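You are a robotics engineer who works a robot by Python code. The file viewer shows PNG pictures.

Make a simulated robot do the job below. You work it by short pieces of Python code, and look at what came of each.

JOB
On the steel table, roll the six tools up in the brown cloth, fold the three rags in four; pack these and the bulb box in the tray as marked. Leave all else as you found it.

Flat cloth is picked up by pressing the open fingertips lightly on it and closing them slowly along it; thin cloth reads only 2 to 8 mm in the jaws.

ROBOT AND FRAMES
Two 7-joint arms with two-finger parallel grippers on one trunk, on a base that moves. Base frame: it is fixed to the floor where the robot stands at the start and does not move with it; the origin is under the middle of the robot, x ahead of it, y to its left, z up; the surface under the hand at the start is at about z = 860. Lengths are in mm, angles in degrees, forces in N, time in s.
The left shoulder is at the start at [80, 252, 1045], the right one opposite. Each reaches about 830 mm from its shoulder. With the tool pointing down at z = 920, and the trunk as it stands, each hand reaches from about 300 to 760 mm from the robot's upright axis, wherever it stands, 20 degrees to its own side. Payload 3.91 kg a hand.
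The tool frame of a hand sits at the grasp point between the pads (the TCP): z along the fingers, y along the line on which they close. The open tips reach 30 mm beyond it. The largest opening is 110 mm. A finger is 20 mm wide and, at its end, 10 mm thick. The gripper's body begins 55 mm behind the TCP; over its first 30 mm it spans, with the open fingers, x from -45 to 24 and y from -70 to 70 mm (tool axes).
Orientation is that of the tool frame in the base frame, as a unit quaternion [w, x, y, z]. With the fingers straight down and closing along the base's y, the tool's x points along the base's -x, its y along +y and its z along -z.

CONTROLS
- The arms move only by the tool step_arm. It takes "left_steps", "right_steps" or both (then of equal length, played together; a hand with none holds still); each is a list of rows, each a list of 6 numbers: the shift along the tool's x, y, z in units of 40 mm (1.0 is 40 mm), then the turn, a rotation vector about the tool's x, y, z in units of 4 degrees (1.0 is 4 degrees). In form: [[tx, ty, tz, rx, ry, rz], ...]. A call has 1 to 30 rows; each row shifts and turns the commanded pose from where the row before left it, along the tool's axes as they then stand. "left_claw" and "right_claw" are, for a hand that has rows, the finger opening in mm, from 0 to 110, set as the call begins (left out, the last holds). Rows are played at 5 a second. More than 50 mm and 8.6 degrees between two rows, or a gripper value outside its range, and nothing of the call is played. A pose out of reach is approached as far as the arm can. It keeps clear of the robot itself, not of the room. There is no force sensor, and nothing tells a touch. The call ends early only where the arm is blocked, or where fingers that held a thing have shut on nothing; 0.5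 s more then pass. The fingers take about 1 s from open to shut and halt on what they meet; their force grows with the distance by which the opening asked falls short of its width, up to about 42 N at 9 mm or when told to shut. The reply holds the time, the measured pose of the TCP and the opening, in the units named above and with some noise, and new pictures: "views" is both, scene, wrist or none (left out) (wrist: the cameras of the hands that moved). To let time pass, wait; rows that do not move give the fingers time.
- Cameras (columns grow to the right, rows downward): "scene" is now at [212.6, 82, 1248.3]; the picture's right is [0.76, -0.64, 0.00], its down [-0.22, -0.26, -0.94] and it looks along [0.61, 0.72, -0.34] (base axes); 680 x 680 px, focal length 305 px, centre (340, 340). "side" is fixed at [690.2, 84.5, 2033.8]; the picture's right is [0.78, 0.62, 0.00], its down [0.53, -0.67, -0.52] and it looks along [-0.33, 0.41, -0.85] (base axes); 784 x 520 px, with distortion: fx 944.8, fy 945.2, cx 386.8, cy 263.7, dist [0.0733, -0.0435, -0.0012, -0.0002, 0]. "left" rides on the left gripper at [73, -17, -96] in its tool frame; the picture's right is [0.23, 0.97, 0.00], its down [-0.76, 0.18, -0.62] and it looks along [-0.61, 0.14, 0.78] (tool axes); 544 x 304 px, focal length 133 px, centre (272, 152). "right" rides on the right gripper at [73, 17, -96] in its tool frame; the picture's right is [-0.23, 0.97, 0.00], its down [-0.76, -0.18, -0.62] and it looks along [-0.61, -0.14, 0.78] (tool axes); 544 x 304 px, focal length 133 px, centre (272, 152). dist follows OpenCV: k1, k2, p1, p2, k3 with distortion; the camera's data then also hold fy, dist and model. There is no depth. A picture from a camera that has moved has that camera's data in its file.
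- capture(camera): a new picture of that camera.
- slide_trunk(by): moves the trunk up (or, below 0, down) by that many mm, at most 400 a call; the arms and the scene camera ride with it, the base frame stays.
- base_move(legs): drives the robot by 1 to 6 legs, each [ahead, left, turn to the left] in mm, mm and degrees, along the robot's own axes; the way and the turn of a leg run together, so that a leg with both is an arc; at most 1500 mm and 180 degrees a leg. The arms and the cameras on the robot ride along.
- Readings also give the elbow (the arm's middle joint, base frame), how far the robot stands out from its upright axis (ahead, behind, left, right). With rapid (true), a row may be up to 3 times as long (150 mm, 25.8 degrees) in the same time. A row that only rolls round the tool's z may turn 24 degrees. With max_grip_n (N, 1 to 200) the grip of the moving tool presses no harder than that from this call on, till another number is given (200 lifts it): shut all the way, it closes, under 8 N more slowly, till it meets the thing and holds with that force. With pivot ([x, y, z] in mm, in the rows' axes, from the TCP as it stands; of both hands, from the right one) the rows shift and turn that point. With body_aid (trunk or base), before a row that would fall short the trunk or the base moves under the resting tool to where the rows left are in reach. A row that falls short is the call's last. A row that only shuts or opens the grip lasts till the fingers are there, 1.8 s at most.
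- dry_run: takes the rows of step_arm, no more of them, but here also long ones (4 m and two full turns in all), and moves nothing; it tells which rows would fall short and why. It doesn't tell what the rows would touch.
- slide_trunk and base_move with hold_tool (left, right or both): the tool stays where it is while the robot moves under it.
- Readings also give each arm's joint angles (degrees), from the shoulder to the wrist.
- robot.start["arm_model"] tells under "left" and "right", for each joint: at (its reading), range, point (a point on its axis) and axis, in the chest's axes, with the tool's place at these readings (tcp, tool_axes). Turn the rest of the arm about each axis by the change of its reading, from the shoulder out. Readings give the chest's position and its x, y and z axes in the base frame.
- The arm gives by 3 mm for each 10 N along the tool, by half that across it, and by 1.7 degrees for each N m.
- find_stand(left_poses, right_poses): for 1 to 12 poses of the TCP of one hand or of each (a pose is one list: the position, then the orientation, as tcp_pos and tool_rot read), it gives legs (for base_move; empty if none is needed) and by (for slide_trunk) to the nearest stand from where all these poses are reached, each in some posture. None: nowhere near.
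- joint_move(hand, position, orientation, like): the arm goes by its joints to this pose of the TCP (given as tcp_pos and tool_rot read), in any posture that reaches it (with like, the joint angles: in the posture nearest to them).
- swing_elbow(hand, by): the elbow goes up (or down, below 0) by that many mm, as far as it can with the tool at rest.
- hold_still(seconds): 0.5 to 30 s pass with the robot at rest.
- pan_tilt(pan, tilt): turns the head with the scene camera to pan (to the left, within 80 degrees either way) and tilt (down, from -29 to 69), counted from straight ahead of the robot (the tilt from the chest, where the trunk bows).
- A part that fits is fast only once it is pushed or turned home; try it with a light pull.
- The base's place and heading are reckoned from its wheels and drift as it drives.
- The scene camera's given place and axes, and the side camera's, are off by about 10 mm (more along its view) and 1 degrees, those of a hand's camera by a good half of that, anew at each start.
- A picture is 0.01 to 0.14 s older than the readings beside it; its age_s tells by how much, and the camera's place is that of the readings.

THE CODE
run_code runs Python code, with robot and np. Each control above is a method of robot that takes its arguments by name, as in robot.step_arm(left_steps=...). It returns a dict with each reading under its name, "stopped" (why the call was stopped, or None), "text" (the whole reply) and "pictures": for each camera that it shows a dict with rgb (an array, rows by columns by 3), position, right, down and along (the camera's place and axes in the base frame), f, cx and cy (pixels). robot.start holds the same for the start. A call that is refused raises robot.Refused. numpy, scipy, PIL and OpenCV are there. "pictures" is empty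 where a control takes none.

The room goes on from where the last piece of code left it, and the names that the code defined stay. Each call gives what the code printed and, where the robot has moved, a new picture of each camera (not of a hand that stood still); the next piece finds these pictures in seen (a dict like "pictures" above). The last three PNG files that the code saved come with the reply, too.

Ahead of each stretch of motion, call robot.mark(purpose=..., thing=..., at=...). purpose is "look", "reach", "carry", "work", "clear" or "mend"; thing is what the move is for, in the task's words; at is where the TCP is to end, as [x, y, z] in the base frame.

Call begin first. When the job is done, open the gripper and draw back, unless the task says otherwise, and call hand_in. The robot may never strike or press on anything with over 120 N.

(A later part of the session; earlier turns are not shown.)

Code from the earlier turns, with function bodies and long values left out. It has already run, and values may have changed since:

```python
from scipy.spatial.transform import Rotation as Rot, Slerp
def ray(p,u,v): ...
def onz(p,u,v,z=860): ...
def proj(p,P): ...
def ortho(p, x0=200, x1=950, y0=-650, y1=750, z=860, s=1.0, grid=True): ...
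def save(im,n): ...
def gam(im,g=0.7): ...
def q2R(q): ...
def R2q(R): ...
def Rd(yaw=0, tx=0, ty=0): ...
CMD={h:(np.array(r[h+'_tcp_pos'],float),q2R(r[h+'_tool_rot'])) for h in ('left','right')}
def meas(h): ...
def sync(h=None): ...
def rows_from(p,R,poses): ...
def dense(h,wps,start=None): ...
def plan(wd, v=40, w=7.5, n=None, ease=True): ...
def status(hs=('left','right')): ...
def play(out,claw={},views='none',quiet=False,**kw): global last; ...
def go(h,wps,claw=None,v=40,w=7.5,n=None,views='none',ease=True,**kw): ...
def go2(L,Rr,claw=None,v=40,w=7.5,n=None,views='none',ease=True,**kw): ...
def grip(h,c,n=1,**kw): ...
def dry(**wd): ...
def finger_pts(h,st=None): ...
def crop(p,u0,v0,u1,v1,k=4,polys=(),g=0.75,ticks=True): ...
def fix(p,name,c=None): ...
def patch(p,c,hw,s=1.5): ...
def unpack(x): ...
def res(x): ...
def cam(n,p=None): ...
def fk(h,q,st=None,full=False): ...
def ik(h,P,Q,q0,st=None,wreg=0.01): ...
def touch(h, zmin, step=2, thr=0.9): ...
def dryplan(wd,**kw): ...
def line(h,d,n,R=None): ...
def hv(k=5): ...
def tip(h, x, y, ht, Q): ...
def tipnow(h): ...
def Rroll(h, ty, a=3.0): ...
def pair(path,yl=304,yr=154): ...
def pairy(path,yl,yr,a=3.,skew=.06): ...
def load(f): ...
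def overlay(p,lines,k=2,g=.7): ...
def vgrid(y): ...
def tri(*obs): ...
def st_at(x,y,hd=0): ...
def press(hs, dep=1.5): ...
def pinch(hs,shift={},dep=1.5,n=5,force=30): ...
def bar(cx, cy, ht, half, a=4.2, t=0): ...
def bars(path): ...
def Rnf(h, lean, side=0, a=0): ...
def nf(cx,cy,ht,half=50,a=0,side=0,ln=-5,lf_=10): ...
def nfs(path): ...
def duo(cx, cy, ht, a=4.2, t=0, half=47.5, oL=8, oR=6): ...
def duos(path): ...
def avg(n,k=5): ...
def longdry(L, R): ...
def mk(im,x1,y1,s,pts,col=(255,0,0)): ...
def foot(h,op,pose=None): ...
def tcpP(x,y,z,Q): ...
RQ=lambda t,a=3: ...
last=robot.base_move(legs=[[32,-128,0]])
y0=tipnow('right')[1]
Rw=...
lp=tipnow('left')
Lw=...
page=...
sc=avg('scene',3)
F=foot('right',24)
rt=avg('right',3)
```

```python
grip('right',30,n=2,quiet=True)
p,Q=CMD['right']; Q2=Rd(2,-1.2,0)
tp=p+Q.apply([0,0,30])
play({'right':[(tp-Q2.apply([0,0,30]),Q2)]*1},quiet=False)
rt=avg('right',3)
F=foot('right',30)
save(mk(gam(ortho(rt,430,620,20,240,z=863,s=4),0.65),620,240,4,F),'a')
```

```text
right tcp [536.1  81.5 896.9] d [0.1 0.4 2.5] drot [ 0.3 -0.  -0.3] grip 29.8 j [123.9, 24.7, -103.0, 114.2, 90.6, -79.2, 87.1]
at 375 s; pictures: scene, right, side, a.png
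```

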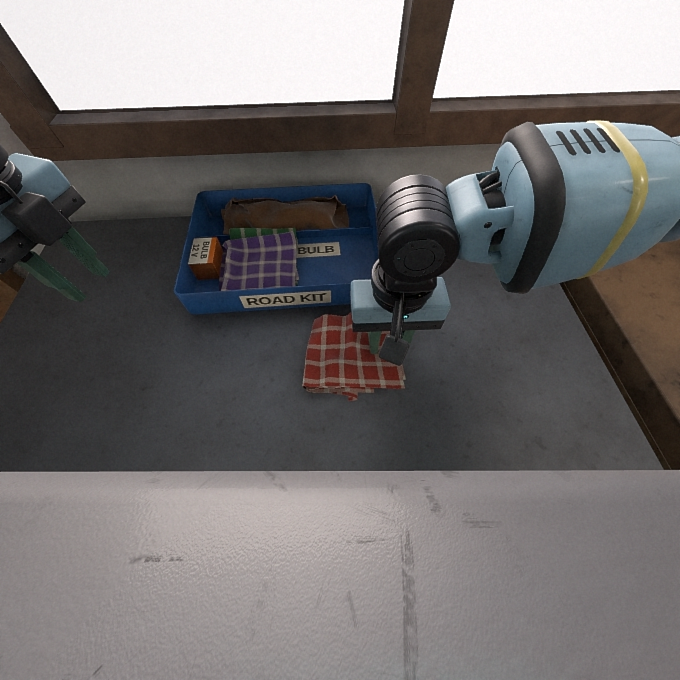

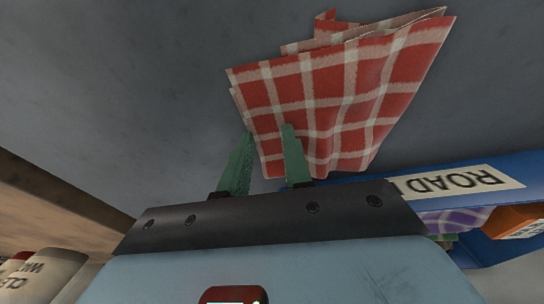

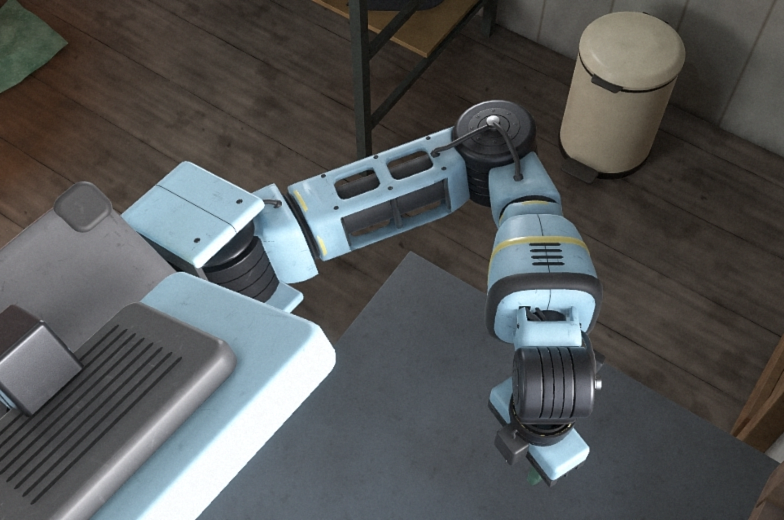

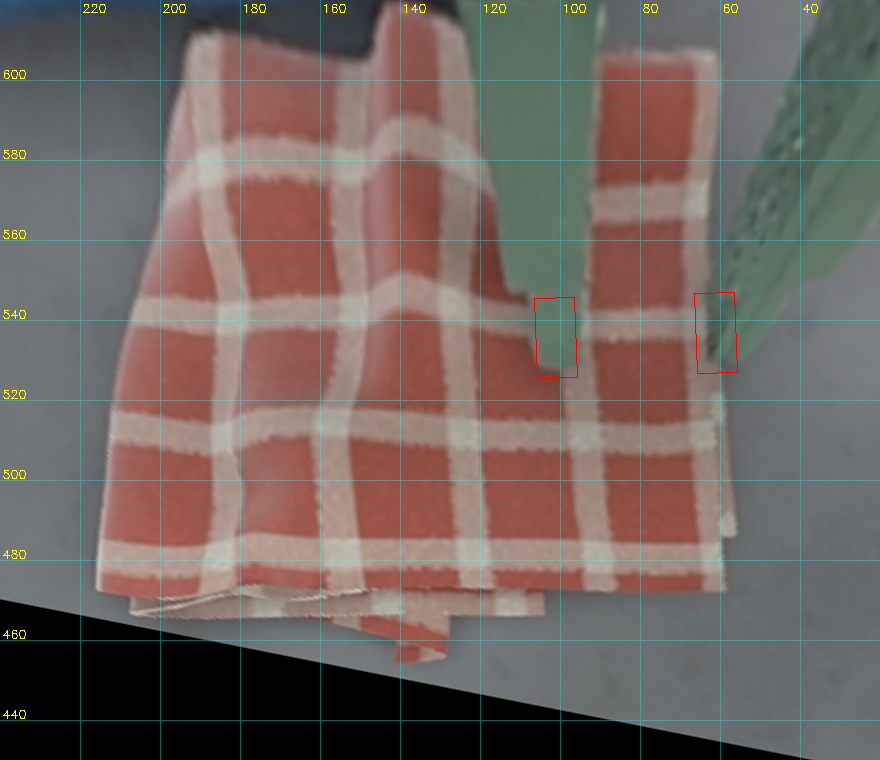

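```python
go('right',[tip('right',536,82,6,Q2),tip('right',536,87,6,Q2),tip('right',536,87.5,0,Q2)],claw=27,n=3)
pinch(['right'],dep=2.8)
rt=avg('right',3)
save(gam(crop(rt,200,20,440,190,5),0.65),'b')
```

```text
right tcp [536.2  88.4 897.2] d [0.2 0.3 3.2] drot [ 0.3 -0.1 -0.2] grip 26.7 j [123.7, 23.6, -102.6, 113.6, 90.6, -79.3, 87.7]
right tcp [536.2  88.6 896.8] d [0.2 0.5 2.4] drot [-0.1 -0.4 -0.2] grip 2.2 j [123.7, 23.3, -102.7, 113.5, 90.4, -79.7, 87.8]
at 379 s; pictures: scene, right, side, b.png
```

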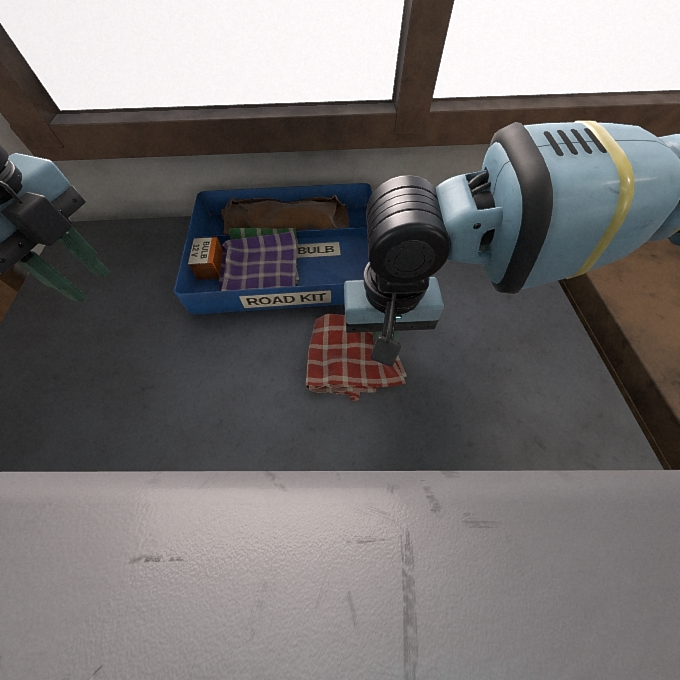

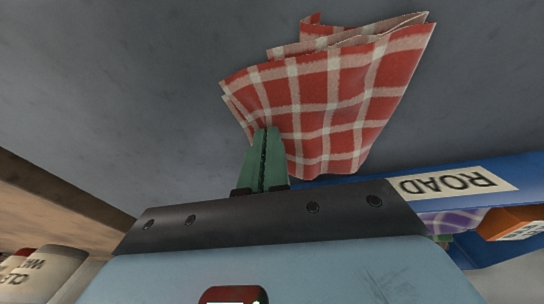

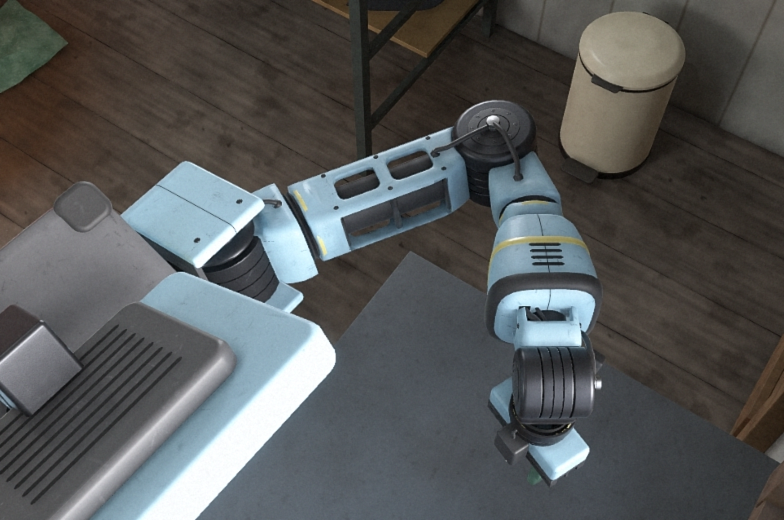

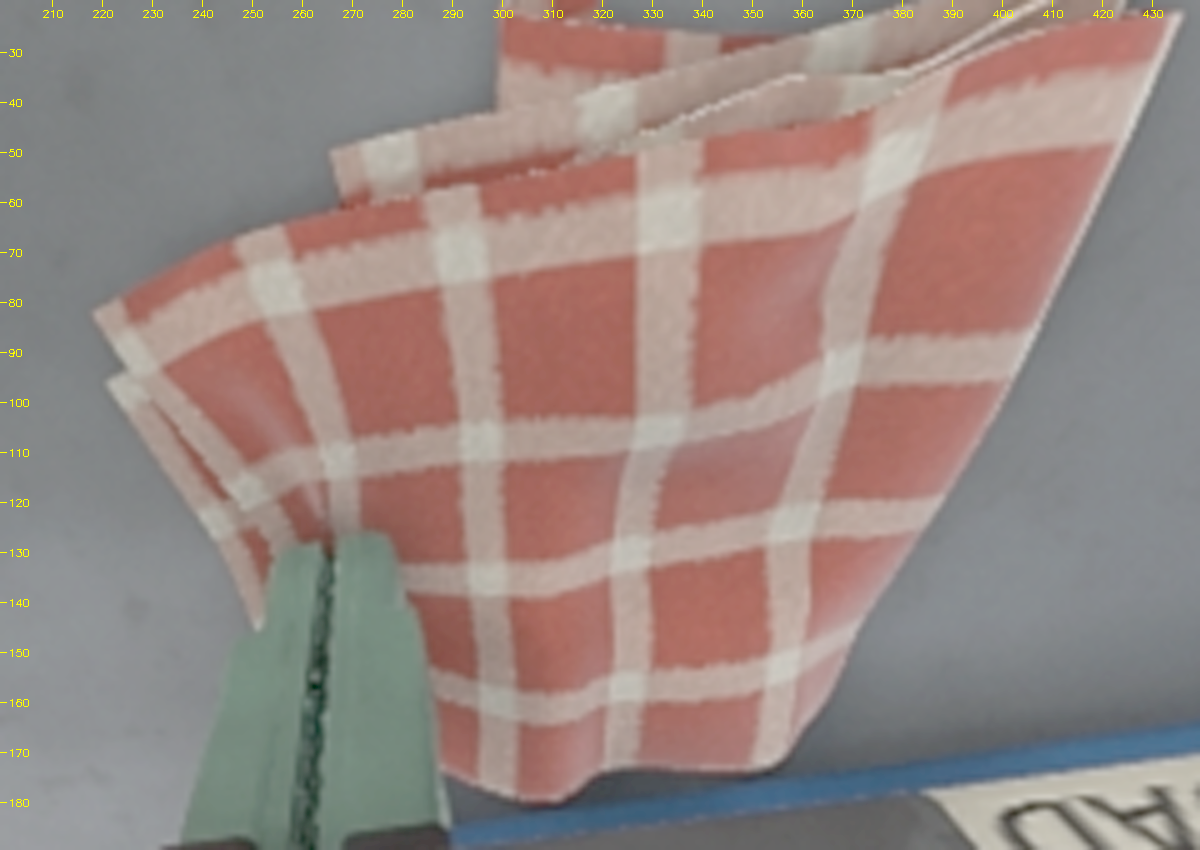

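```python
page1=[tip('right',536,90,15,Q2),tip('right',535,104,52,Rd(2,2,0)),tip('right',534,145,95,Rd(2,5,0)),tip('right',533,190,112,Rd(2,8,0))]
go('right',page1,v=24)
rt=avg('right',3); sc=avg('scene',3)
save(gam(crop(rt,170,20,370,190,5),0.65),'b')
save(gam(crop(sc,260,280,420,420,6),0.7),'a')
```

```text
right tcp [ 532.6  185.6 1006.4] d [-0.4 -0.2  0.7] drot [ 0.1 -0.1 -0.1] grip 2.1 j [130.5, 13.1, -91.1, 104.7, 102.0, -80.5, 89.4]
at 381 s; pictures: scene, right, side, b.png, a.png
```

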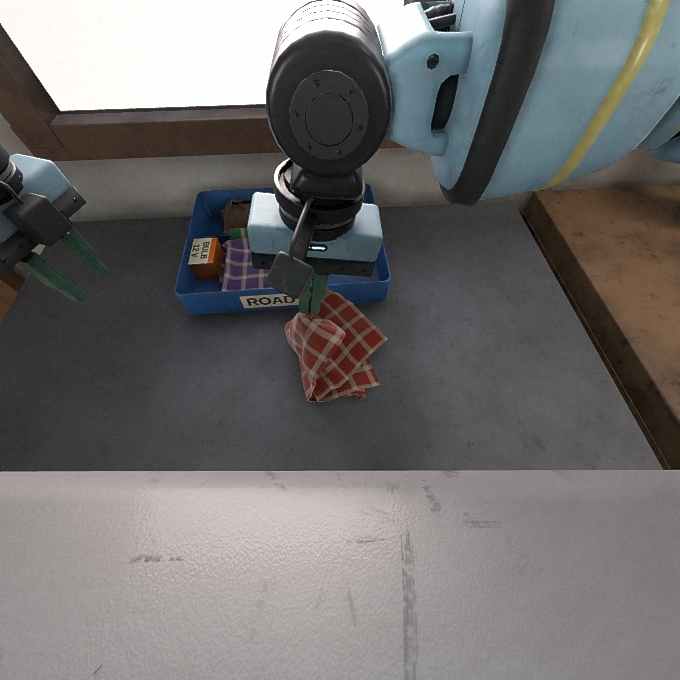

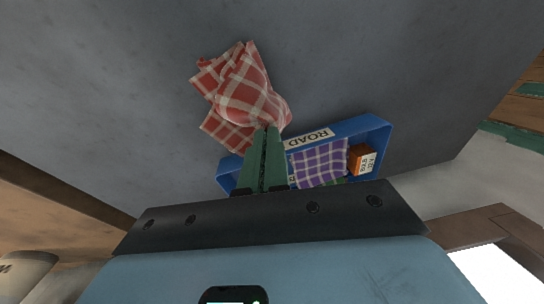

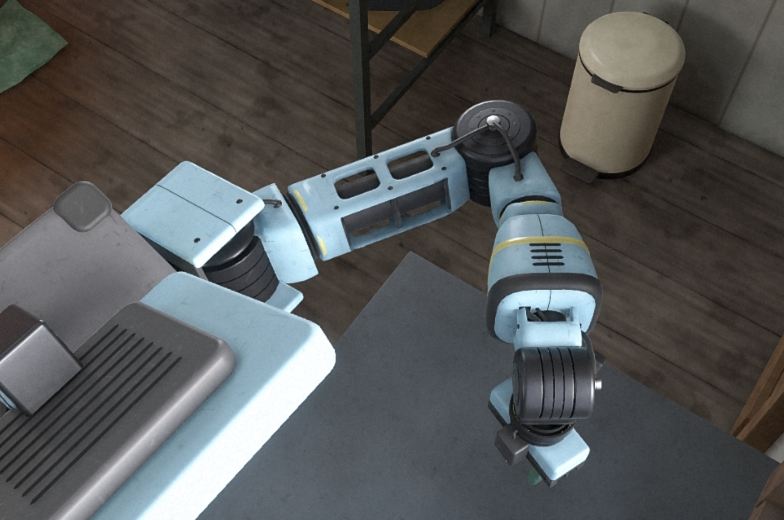

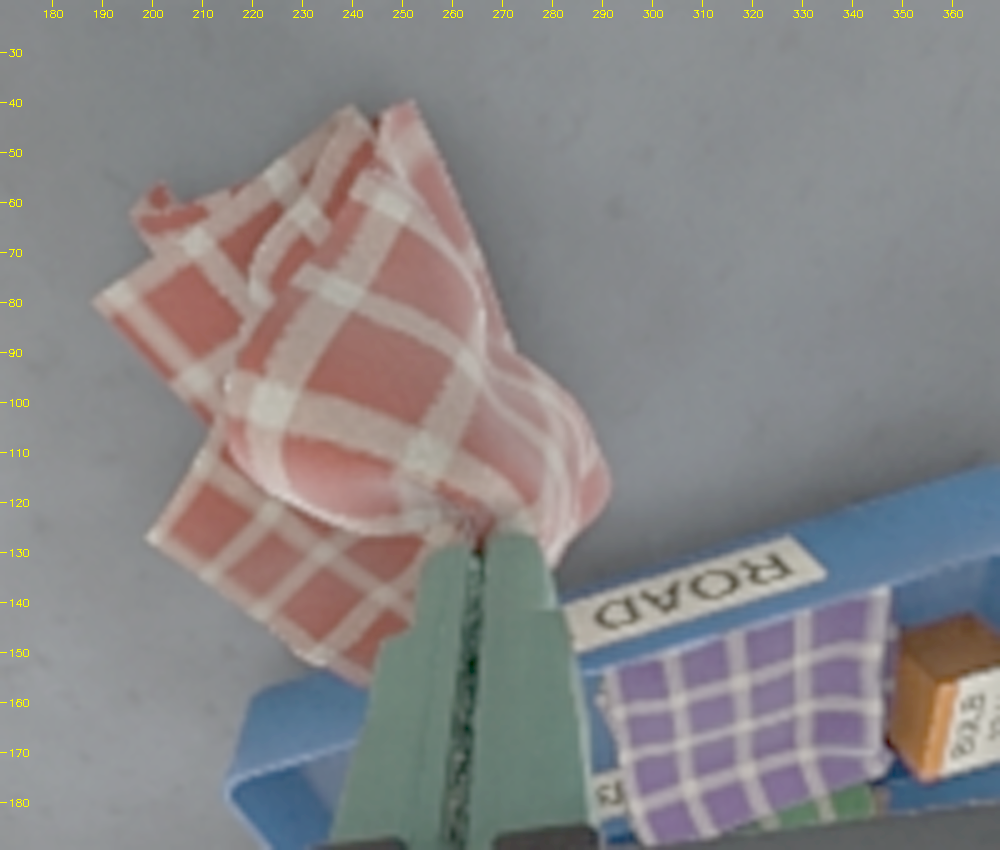

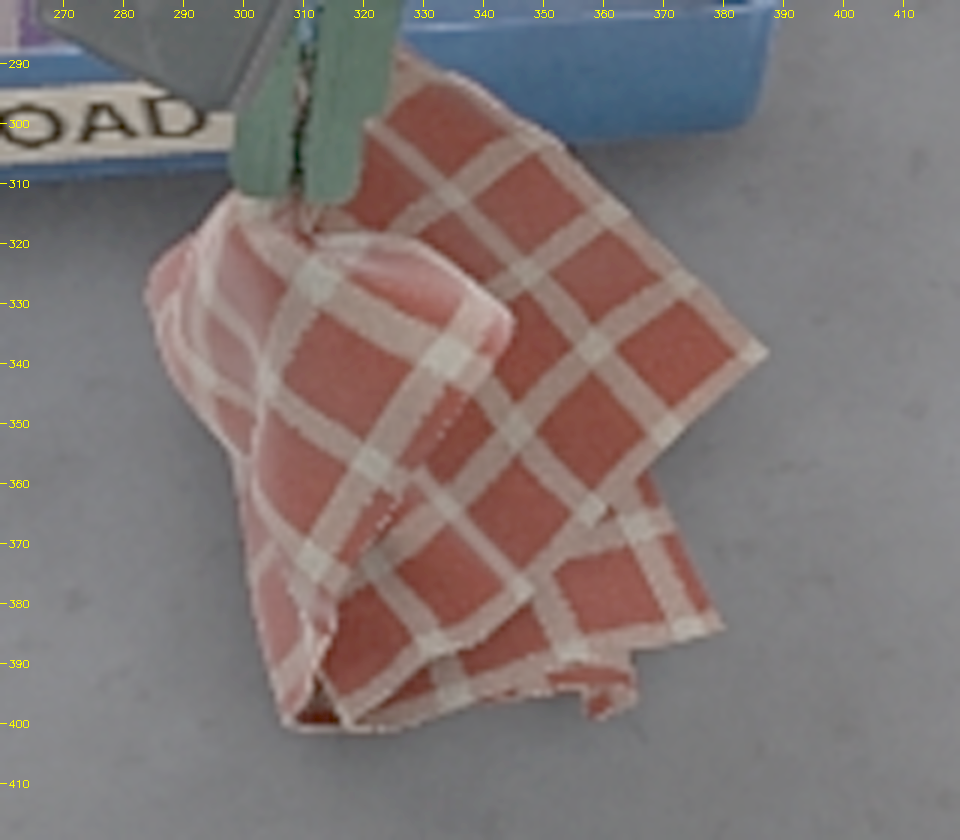

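```python
print('L3',tri((sc,387.5,338),(rt,199,127)))
print('L2',tri((sc,380,384),(rt,188,80)))
print('x',tri((sc,358.5,337),(rt,223,122)))
print('x2',tri((sc,361,314),(rt,222,144)))
print('x3',tri((sc,346,378),(rt,216,90)))
rt=avg('right',5); sc=avg('scene',5)
save(np.hstack([gam(ortho(sc,430,640,50,260,z=863,s=4),0.7),gam(ortho(rt,430,640,50,260,z=863,s=4),0.7)]),'a')
```

```text
L3 (array([543.51,  78.17, 879.04]), [array([ 0., -0.]), array([ 0., -0.])])
L2 (array([476.83,  91.66, 861.27]), [array([ 0.1, -0.1]), array([ 0.1, -0.2])])
x (array([541.4 , 122.17, 886.34]), [array([ 0.2, -0.3]), array([ 0.1, -0.3])])
x2 (array([557.96, 120.  , 924.2 ]), [array([ 0.4, -1.1]), array([ 0.1, -1.1])])
x3 (array([490.02, 134.58, 870.09]), [array([ 4.6, -5. ]), array([ 2.8, -6.1])])
at 381 s; pictures: a.png
```

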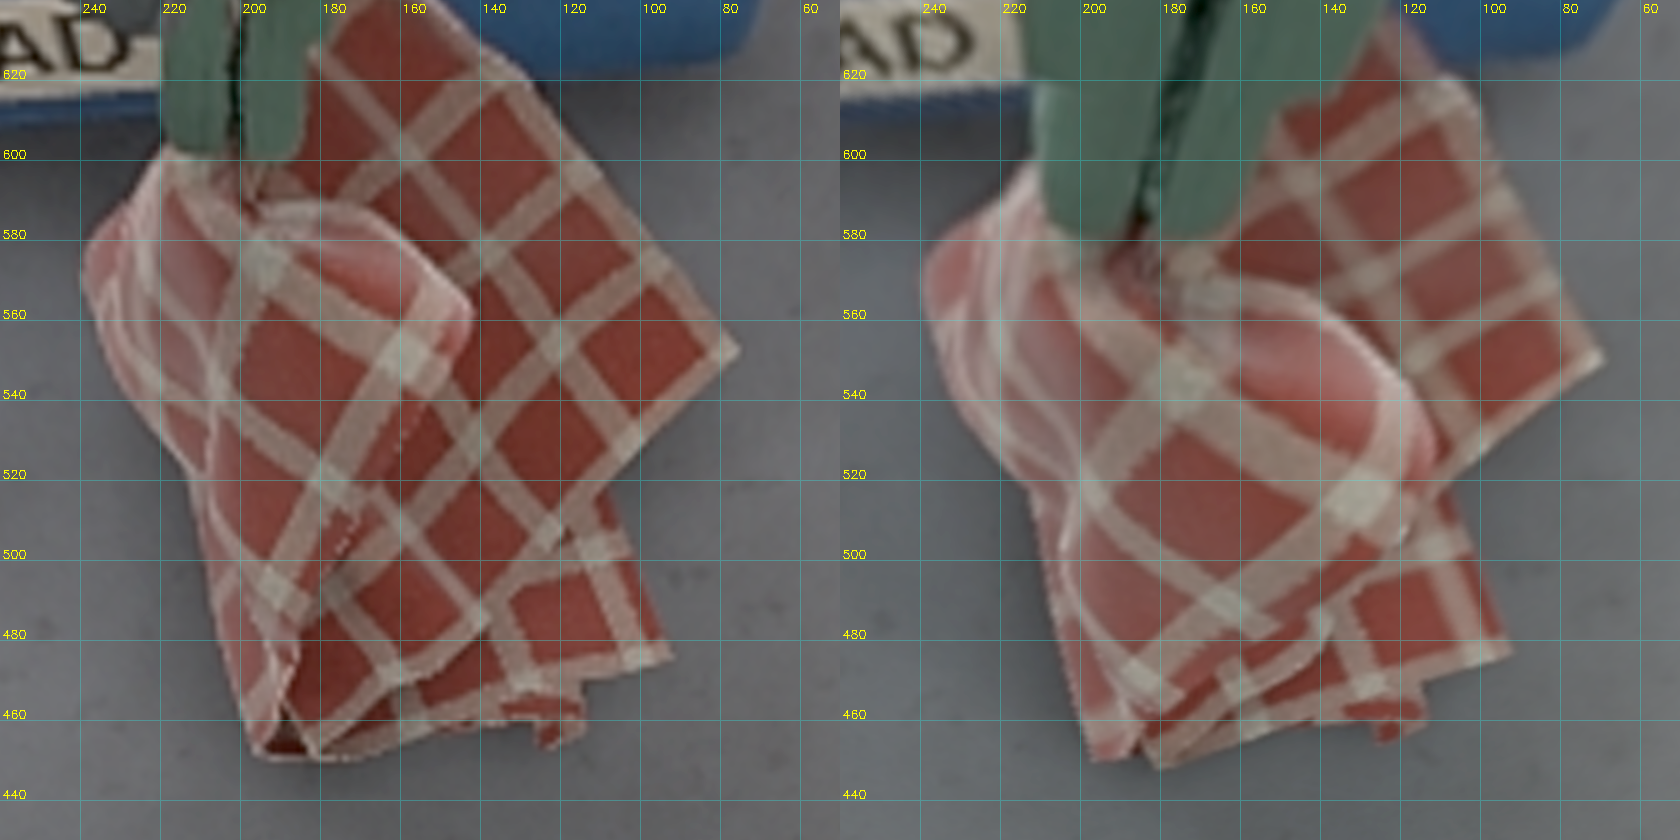

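```python
robot.mark(purpose='mend',thing='red rag',at=[545,215,1180])
Rw=[tip('right',540,200,190,Rd(2,6,-10)),tip('right',555,215,296,Rd(2,4,-28))]
if dryplan({'right':Rw},v=30): go('right',Rw,v=30)
robot.hold_still(seconds=0.8)
rt=avg('right',3); sc=avg('scene',3); lf=avg('left',3)
save(gam(crop(rt,170,0,370,190,5),0.65),'b')
save(gam(crop(sc,180,100,420,380,4),0.7),'a')
```

```text
dry: right hand would fall short: row 6, 7, 8 (row 6: the arm would meet the robot's body; short by 9.0 mm and 2.0 degrees; the last pose is in reach with the trunk moved by 50.0 mm; with body_aid the robot looks for a place from which the rows are in reach)
at 382 s; pictures: scene, side, b.png, a.png
```

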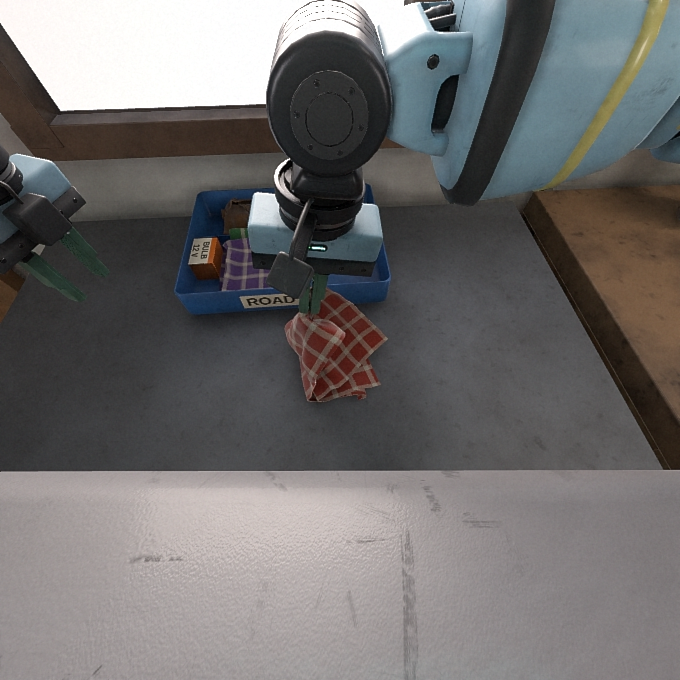

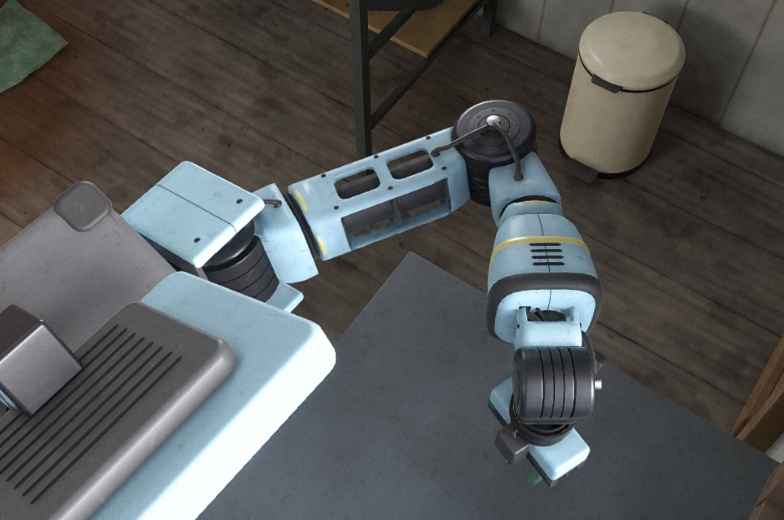

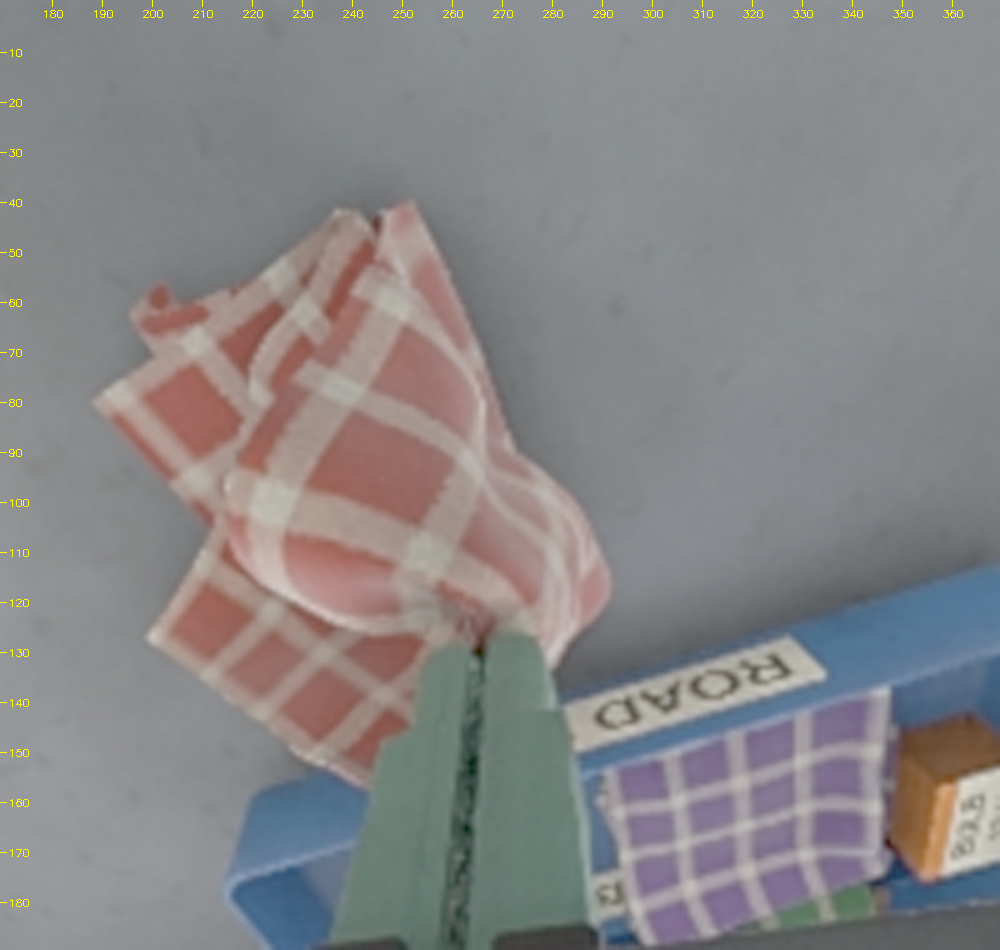

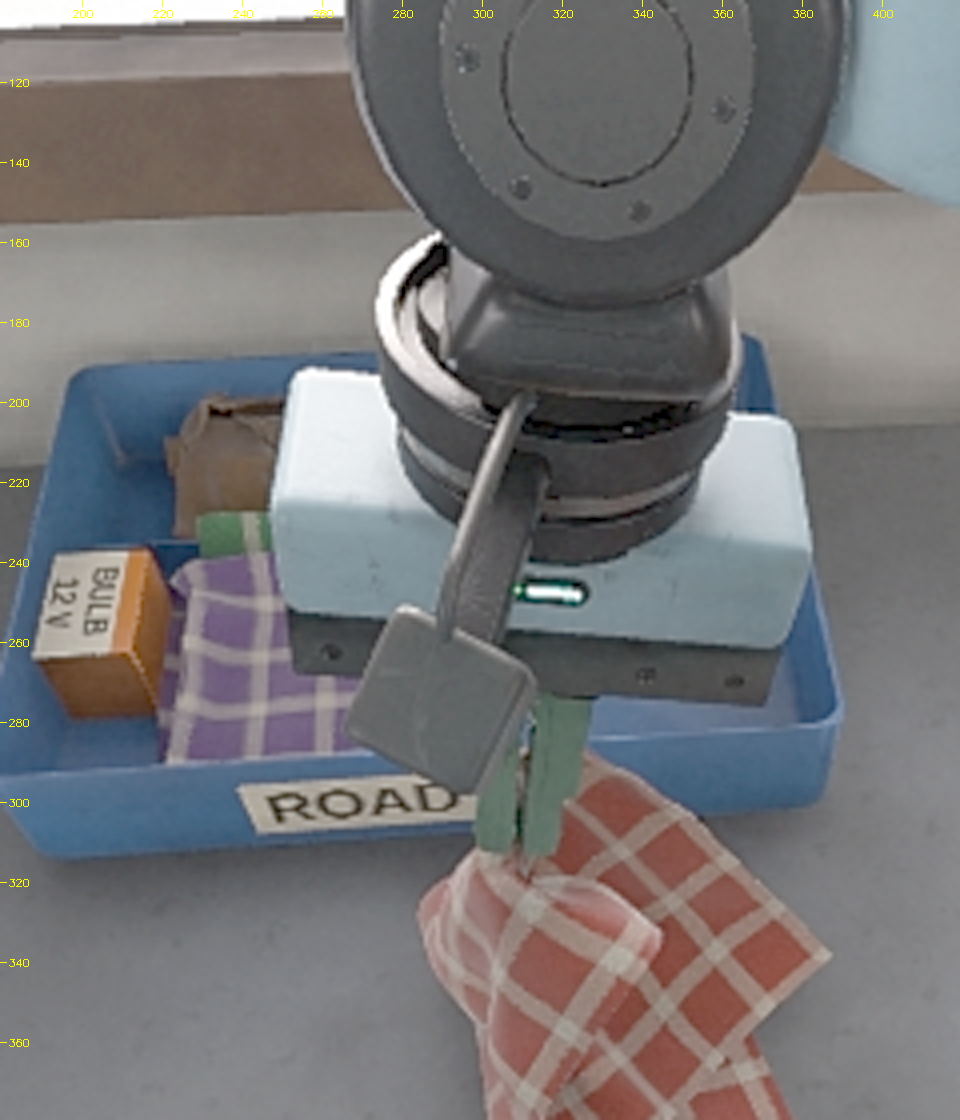

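```python
robot.mark(purpose='mend',thing='red rag',at=[672,-95,1185])
Rw=[tip('right',545,150,175,Rd(14,5,-6)),tip('right',590,40,250,Rd(48,0,-16)),tip('right',660,-70,292,Rd(82,0,-25)),tip('right',685,-98,296,Rd(92,0,-28))]
if dryplan({'right':Rw},v=30):
    go('right',Rw,v=30)
    robot.hold_still(seconds=0.6)
rt=avg('right',3); sc=avg('scene',3); lf=avg('left',3)
save(gam(crop(rt,200,20,380,190,5),0.65),'b')
save(gam(crop(sc,380,20,640,300,4),0.7),'a')
```

```text
dry: every row is in reach
right tcp [ 670.2  -98.6 1186.6] d [-0.7 -0.6  0.1] drot [-0.1 -0.3 -0.3] grip 2.0 j [142.0, 46.8, -81.5, 100.4, 88.0, -96.2, -38.5]
at 391 s; pictures: scene, right, side, b.png, a.png
```

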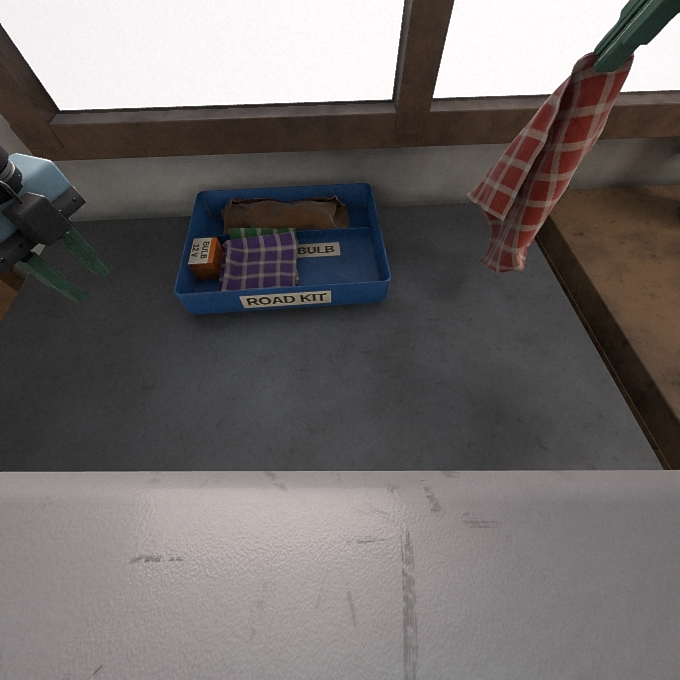

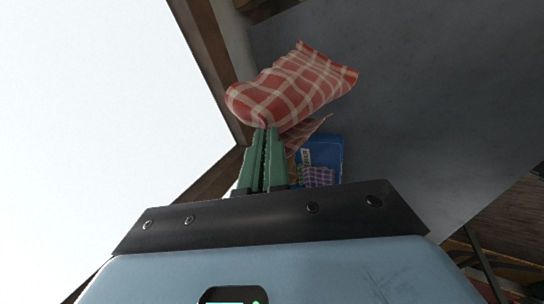

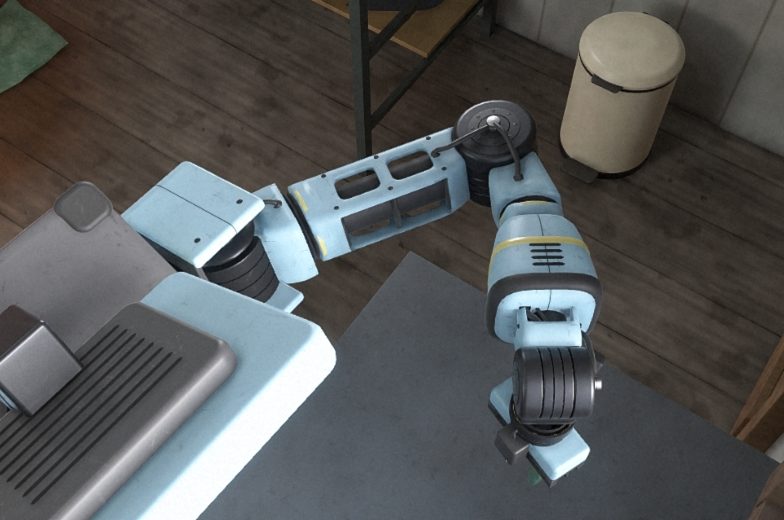

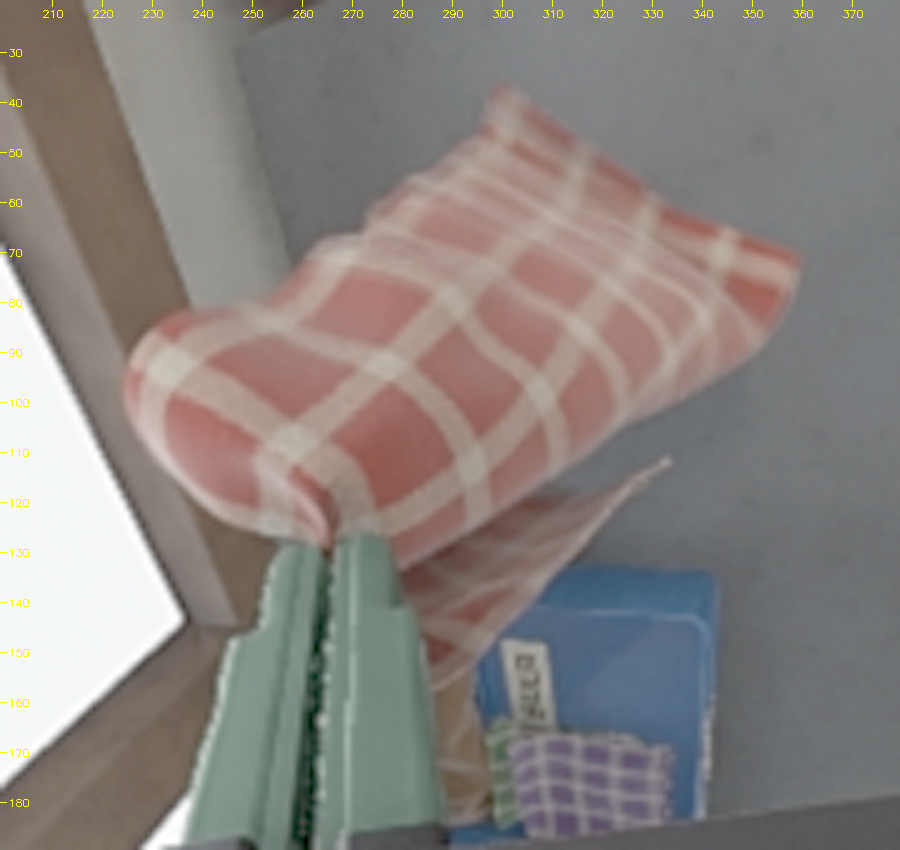

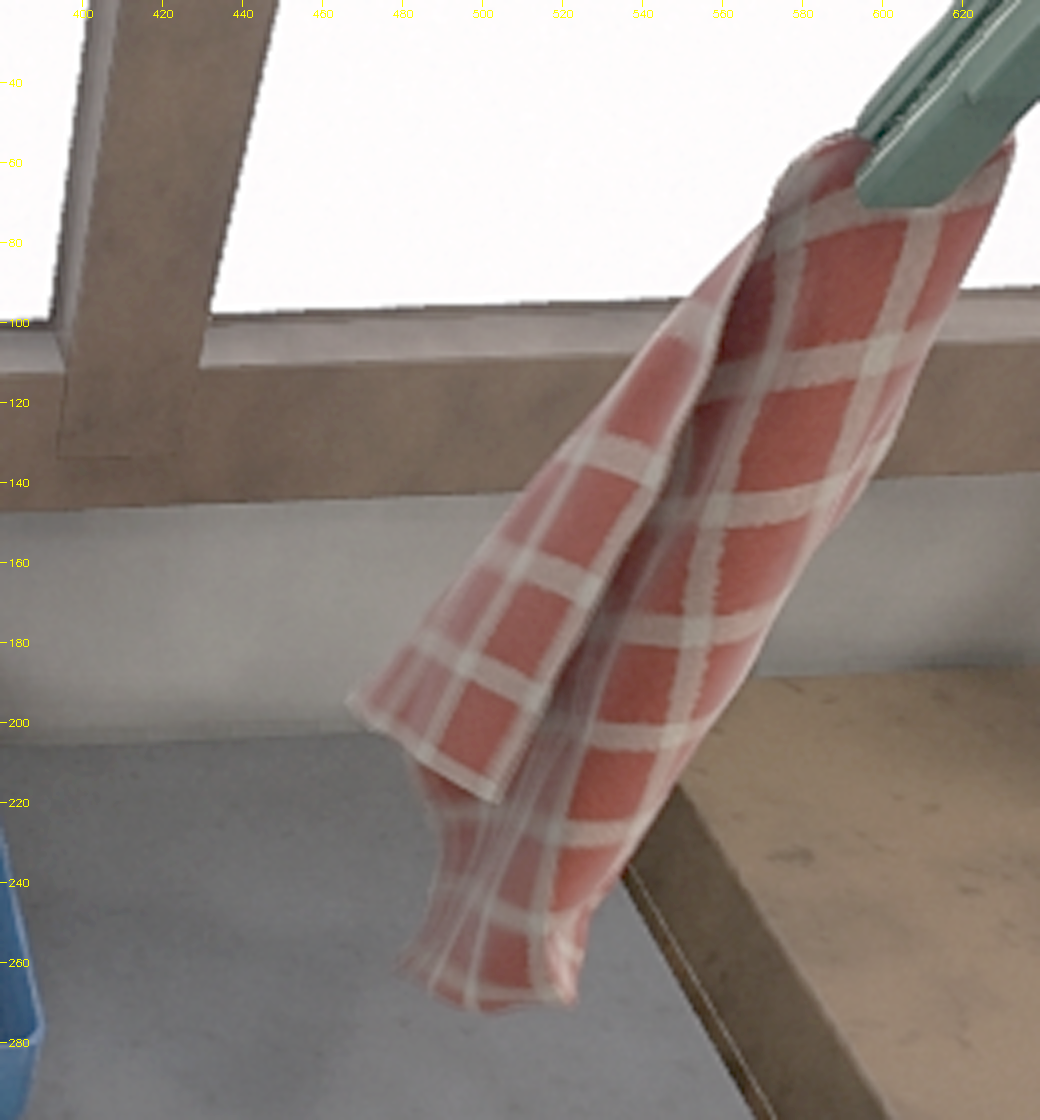

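```python
C3=tri((sc,503,220),(rt,334,111.5)); print('corner',C3)
print('flap fold',tri((sc,466,195),(rt,287,158)))
print('bottom a',tri((sc,522,270),(rt,360,71)))
for uv in [(515,194),(528,167),(543,138),(556,108)]:
    d=ray(sc,*uv); 
    # nearest point to the flap's edge as seen from the hand camera
    best=None
    for s in np.arange(400,700,1.):
        X=sc['position']+d*s; q=proj(rt,X)
        # edge in the right picture: from (334,111.5) to (298,147)
        a=np.array([334,111.5]); b=np.array([297,148.]); t=(q-a)@(b-a)/((b-a)@(b-a)); e=np.linalg.norm(q-a-t*(b-a))
        if best is None or e<best[0]: best=(e,np.round(X),np.round(q))
    print(uv,best)
save(gam(crop(rt,260,90,350,180,11),0.6),'b')
save(gam(crop(lf,180,90,330,180,8),0.6),'a')
print(tipnow('left'),last['robot x, y, heading'])
```

```text
corner (array([ 642.63,  -61.09, 1011.37]), [array([0.3, 0.3]), array([-0.3,  0.2])])
flap fold (array([ 691.73,   -0.63, 1052.71]), [array([ -5.9, -28.6]), array([14. , -9.8])])
bottom a (array([ 614.67, -109.21,  949.48]), [array([-0.1, -0.1]), array([ 0.1, -0.1])])
(515, 194) (np.float64(0.09892536005297226), array([ 649.,  -62., 1044.]), array([326., 120.]))
(528, 167) (np.float64(0.1779374567103324), array([ 655.,  -63., 1074.]), array([318., 127.]))
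(543, 138) (np.float64(0.2548554382386988), array([ 659.,  -65., 1103.]), array([309., 136.]))
(556, 108) (np.float64(0.34552138063977583), array([ 665.,  -66., 1127.]), array([299., 146.]))
[570.19 471.25 110.1 ] [119.2, 148.6, 0.2]
at 391 s; pictures: b.png, a.png
```

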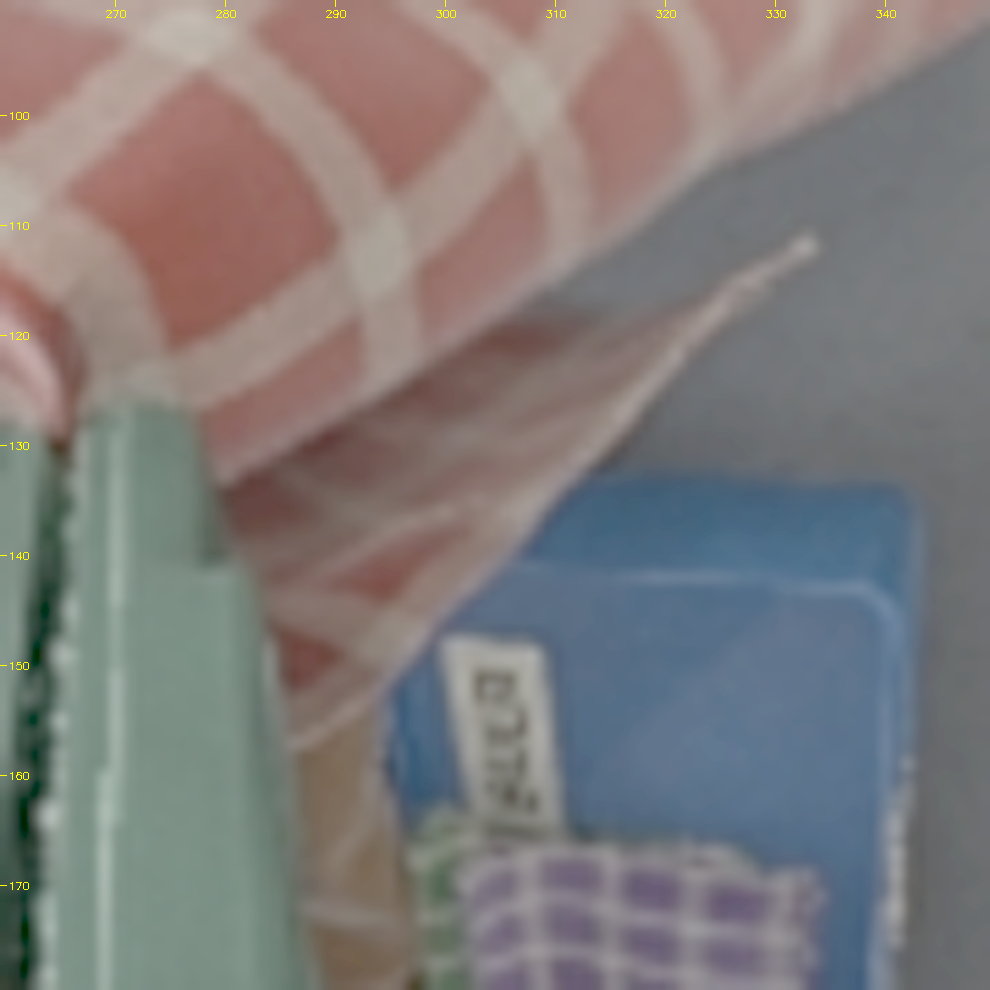

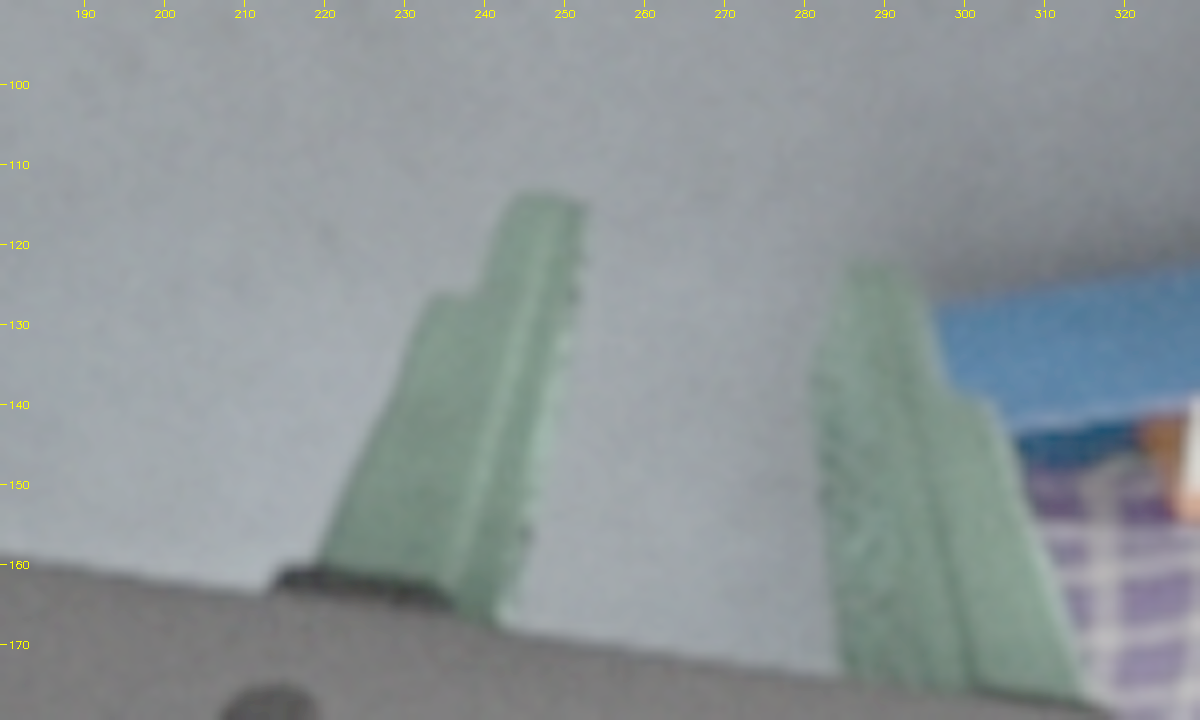

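```python
C=C3[0]
for uv,dist in [((484,210),29),((466,195),75)]:
    d=ray(sc,*uv); o=sc['position']-C; b=o@d; c=o@o-dist**2; D=b*b-c
    if D>0:
        for s in (-b-np.sqrt(D),-b+np.sqrt(D)):
            X=sc['position']+d*s; print(uv,np.round(X),np.round(X-C),np.round(proj(rt,X)))
    else: print(uv,'min dist',np.sqrt(o@o-b*b))
robot.mark(purpose='mend',thing='red rag',at=[678,-200,1186])
last=robot.base_move(legs=[[6,-102,0]])
print(last['stopped'], last['robot x, y, heading'])
sync(); print(tipnow('right'),tipnow('left'))
Rw=[tip('right',705,-150,296,Rd(92,0,-28)),tip('right',722,-100,294,Rd(92,0,-28)),tip('right',728,-75,292,Rd(92,0,-28))]
def tipZ(x,y,z,Q): return (np.array([x,y,z],float)-Q.apply([0,0,30]),Q)
Lw=[tip('left',590,270,135,Rd(-75,0,-12)),tip('left',620,90,165,Rd(-30,0,-40)),tipZ(640,-22,1040,Rot.from_euler('z',-8,degrees=True)*Rd(0,0,-58))]
dryplan({'left':Lw,'right':Rw},v=40)
longdry(Lw+[tipZ(700,-36,1016,Rot.from_euler('z',-8,degrees=True)*Rd(0,0,-58))],Rw+[Rw[-1]])
```

```text
(484, 210) [ 652.  -35. 1020.] [ 9. 26.  8.] [326. 127.]
(484, 210) [ 664.  -42. 1011.] [21. 20. -1.] [321. 121.]
(466, 195) [ 637.    3. 1051.] [-5. 64. 39.] [330. 153.]
(466, 195) [ 710.  -31. 1000.] [ 68.  30. -11.] [300. 122.]
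None [121.9, 47.9, 0.1]
[ 690.66 -200.21  296.55] [576.19 369.85 110.  ]
dry: every row is in reach
every row is in reach
at 394 s; pictures: scene, right, left, side
```

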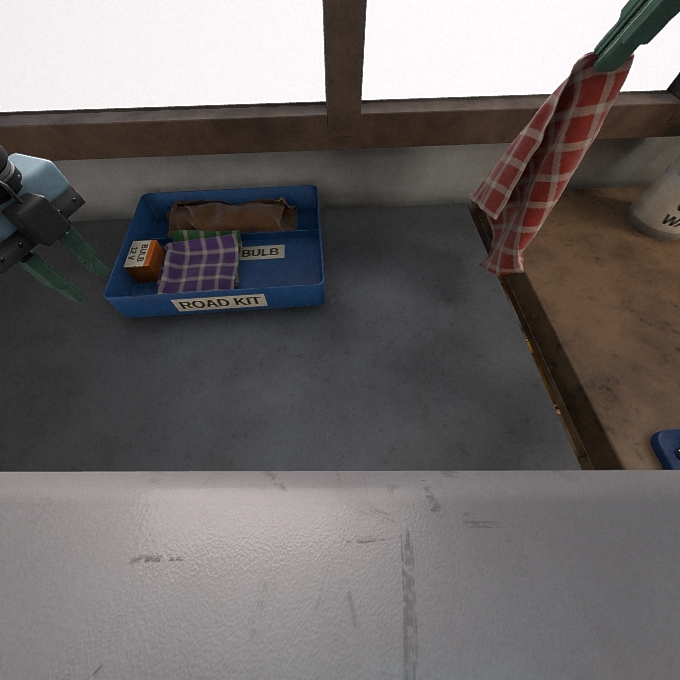

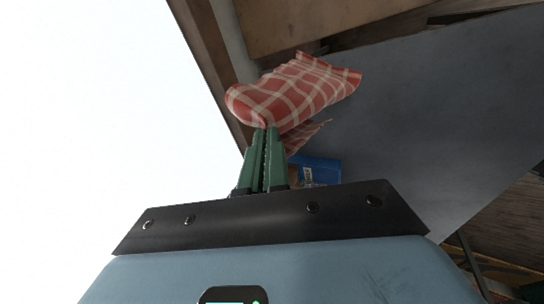

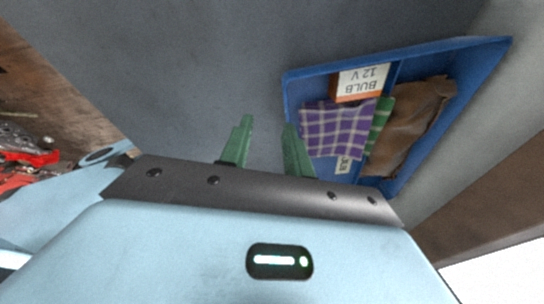

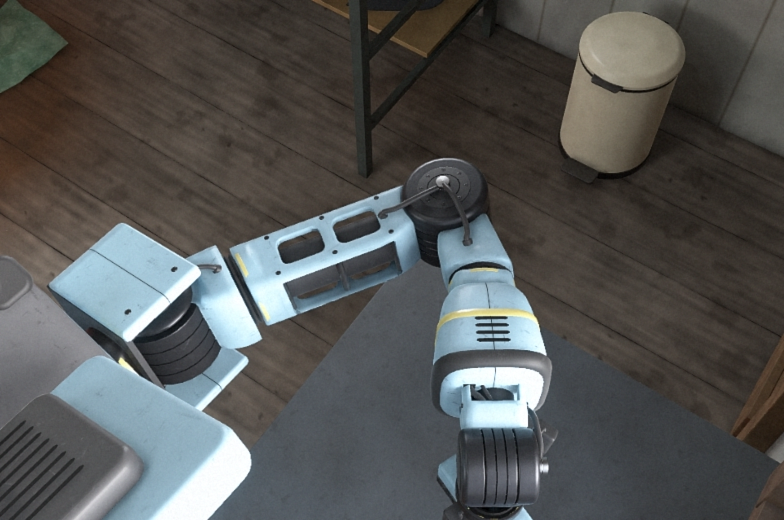

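```python
robot.mark(purpose='mend',thing='red rag',at=[630,-26,1060])
Zr=lambda a: Rot.from_euler('z',a,degrees=True)
Rw=[tip('right',703,-160,296,Zr(-6)*Rd(92,0,-28)),tip('right',722,-105,294,Zr(-16)*Rd(92,0,-28)),tip('right',728,-85,292,Zr(-20)*Rd(92,0,-28))]
QG=Zr(-8)*Rd(0,0,-58)
Lw=[tip('left',590,270,135,Rd(-75,0,-12)),tip('left',615,100,170,Rd(-30,0,-40)),tipZ(655,-26,1048,QG)]
if dryplan({'left':Lw,'right':Rw},v=36):
    go2(Lw,Rw,v=36)
    robot.hold_still(seconds=0.8)
rt=avg('right',3); sc=avg('scene',3); lf=avg('left',3)
save(np.hstack([gam(crop(lf,200,60,340,190,6),0.6),gam(crop(rt,230,60,370,190,6),0.6)]),'b')
save(gam(crop(sc,330,40,530,280,4),0.7),'a')
```

```text
dry: every row is in reach
left tcp [ 630.3  -22.7 1063.2] d [ 0.5 -0.2 -0.7] drot [ 0.2 -0.1 -0. ] grip 31.9 j [130.0, 5.8, -93.2, 111.5, 42.9, -92.3, 98.5]
right tcp [ 714.8  -79.7 1182.6] d [0.  0.5 0.1] drot [0.1 0.1 0.1] grip 2.0 j [142.8, 22.5, -86.1, 83.6, 83.6, -101.1, -13.5]
at 402 s; pictures: scene, right, left, side, b.png, a.png
```

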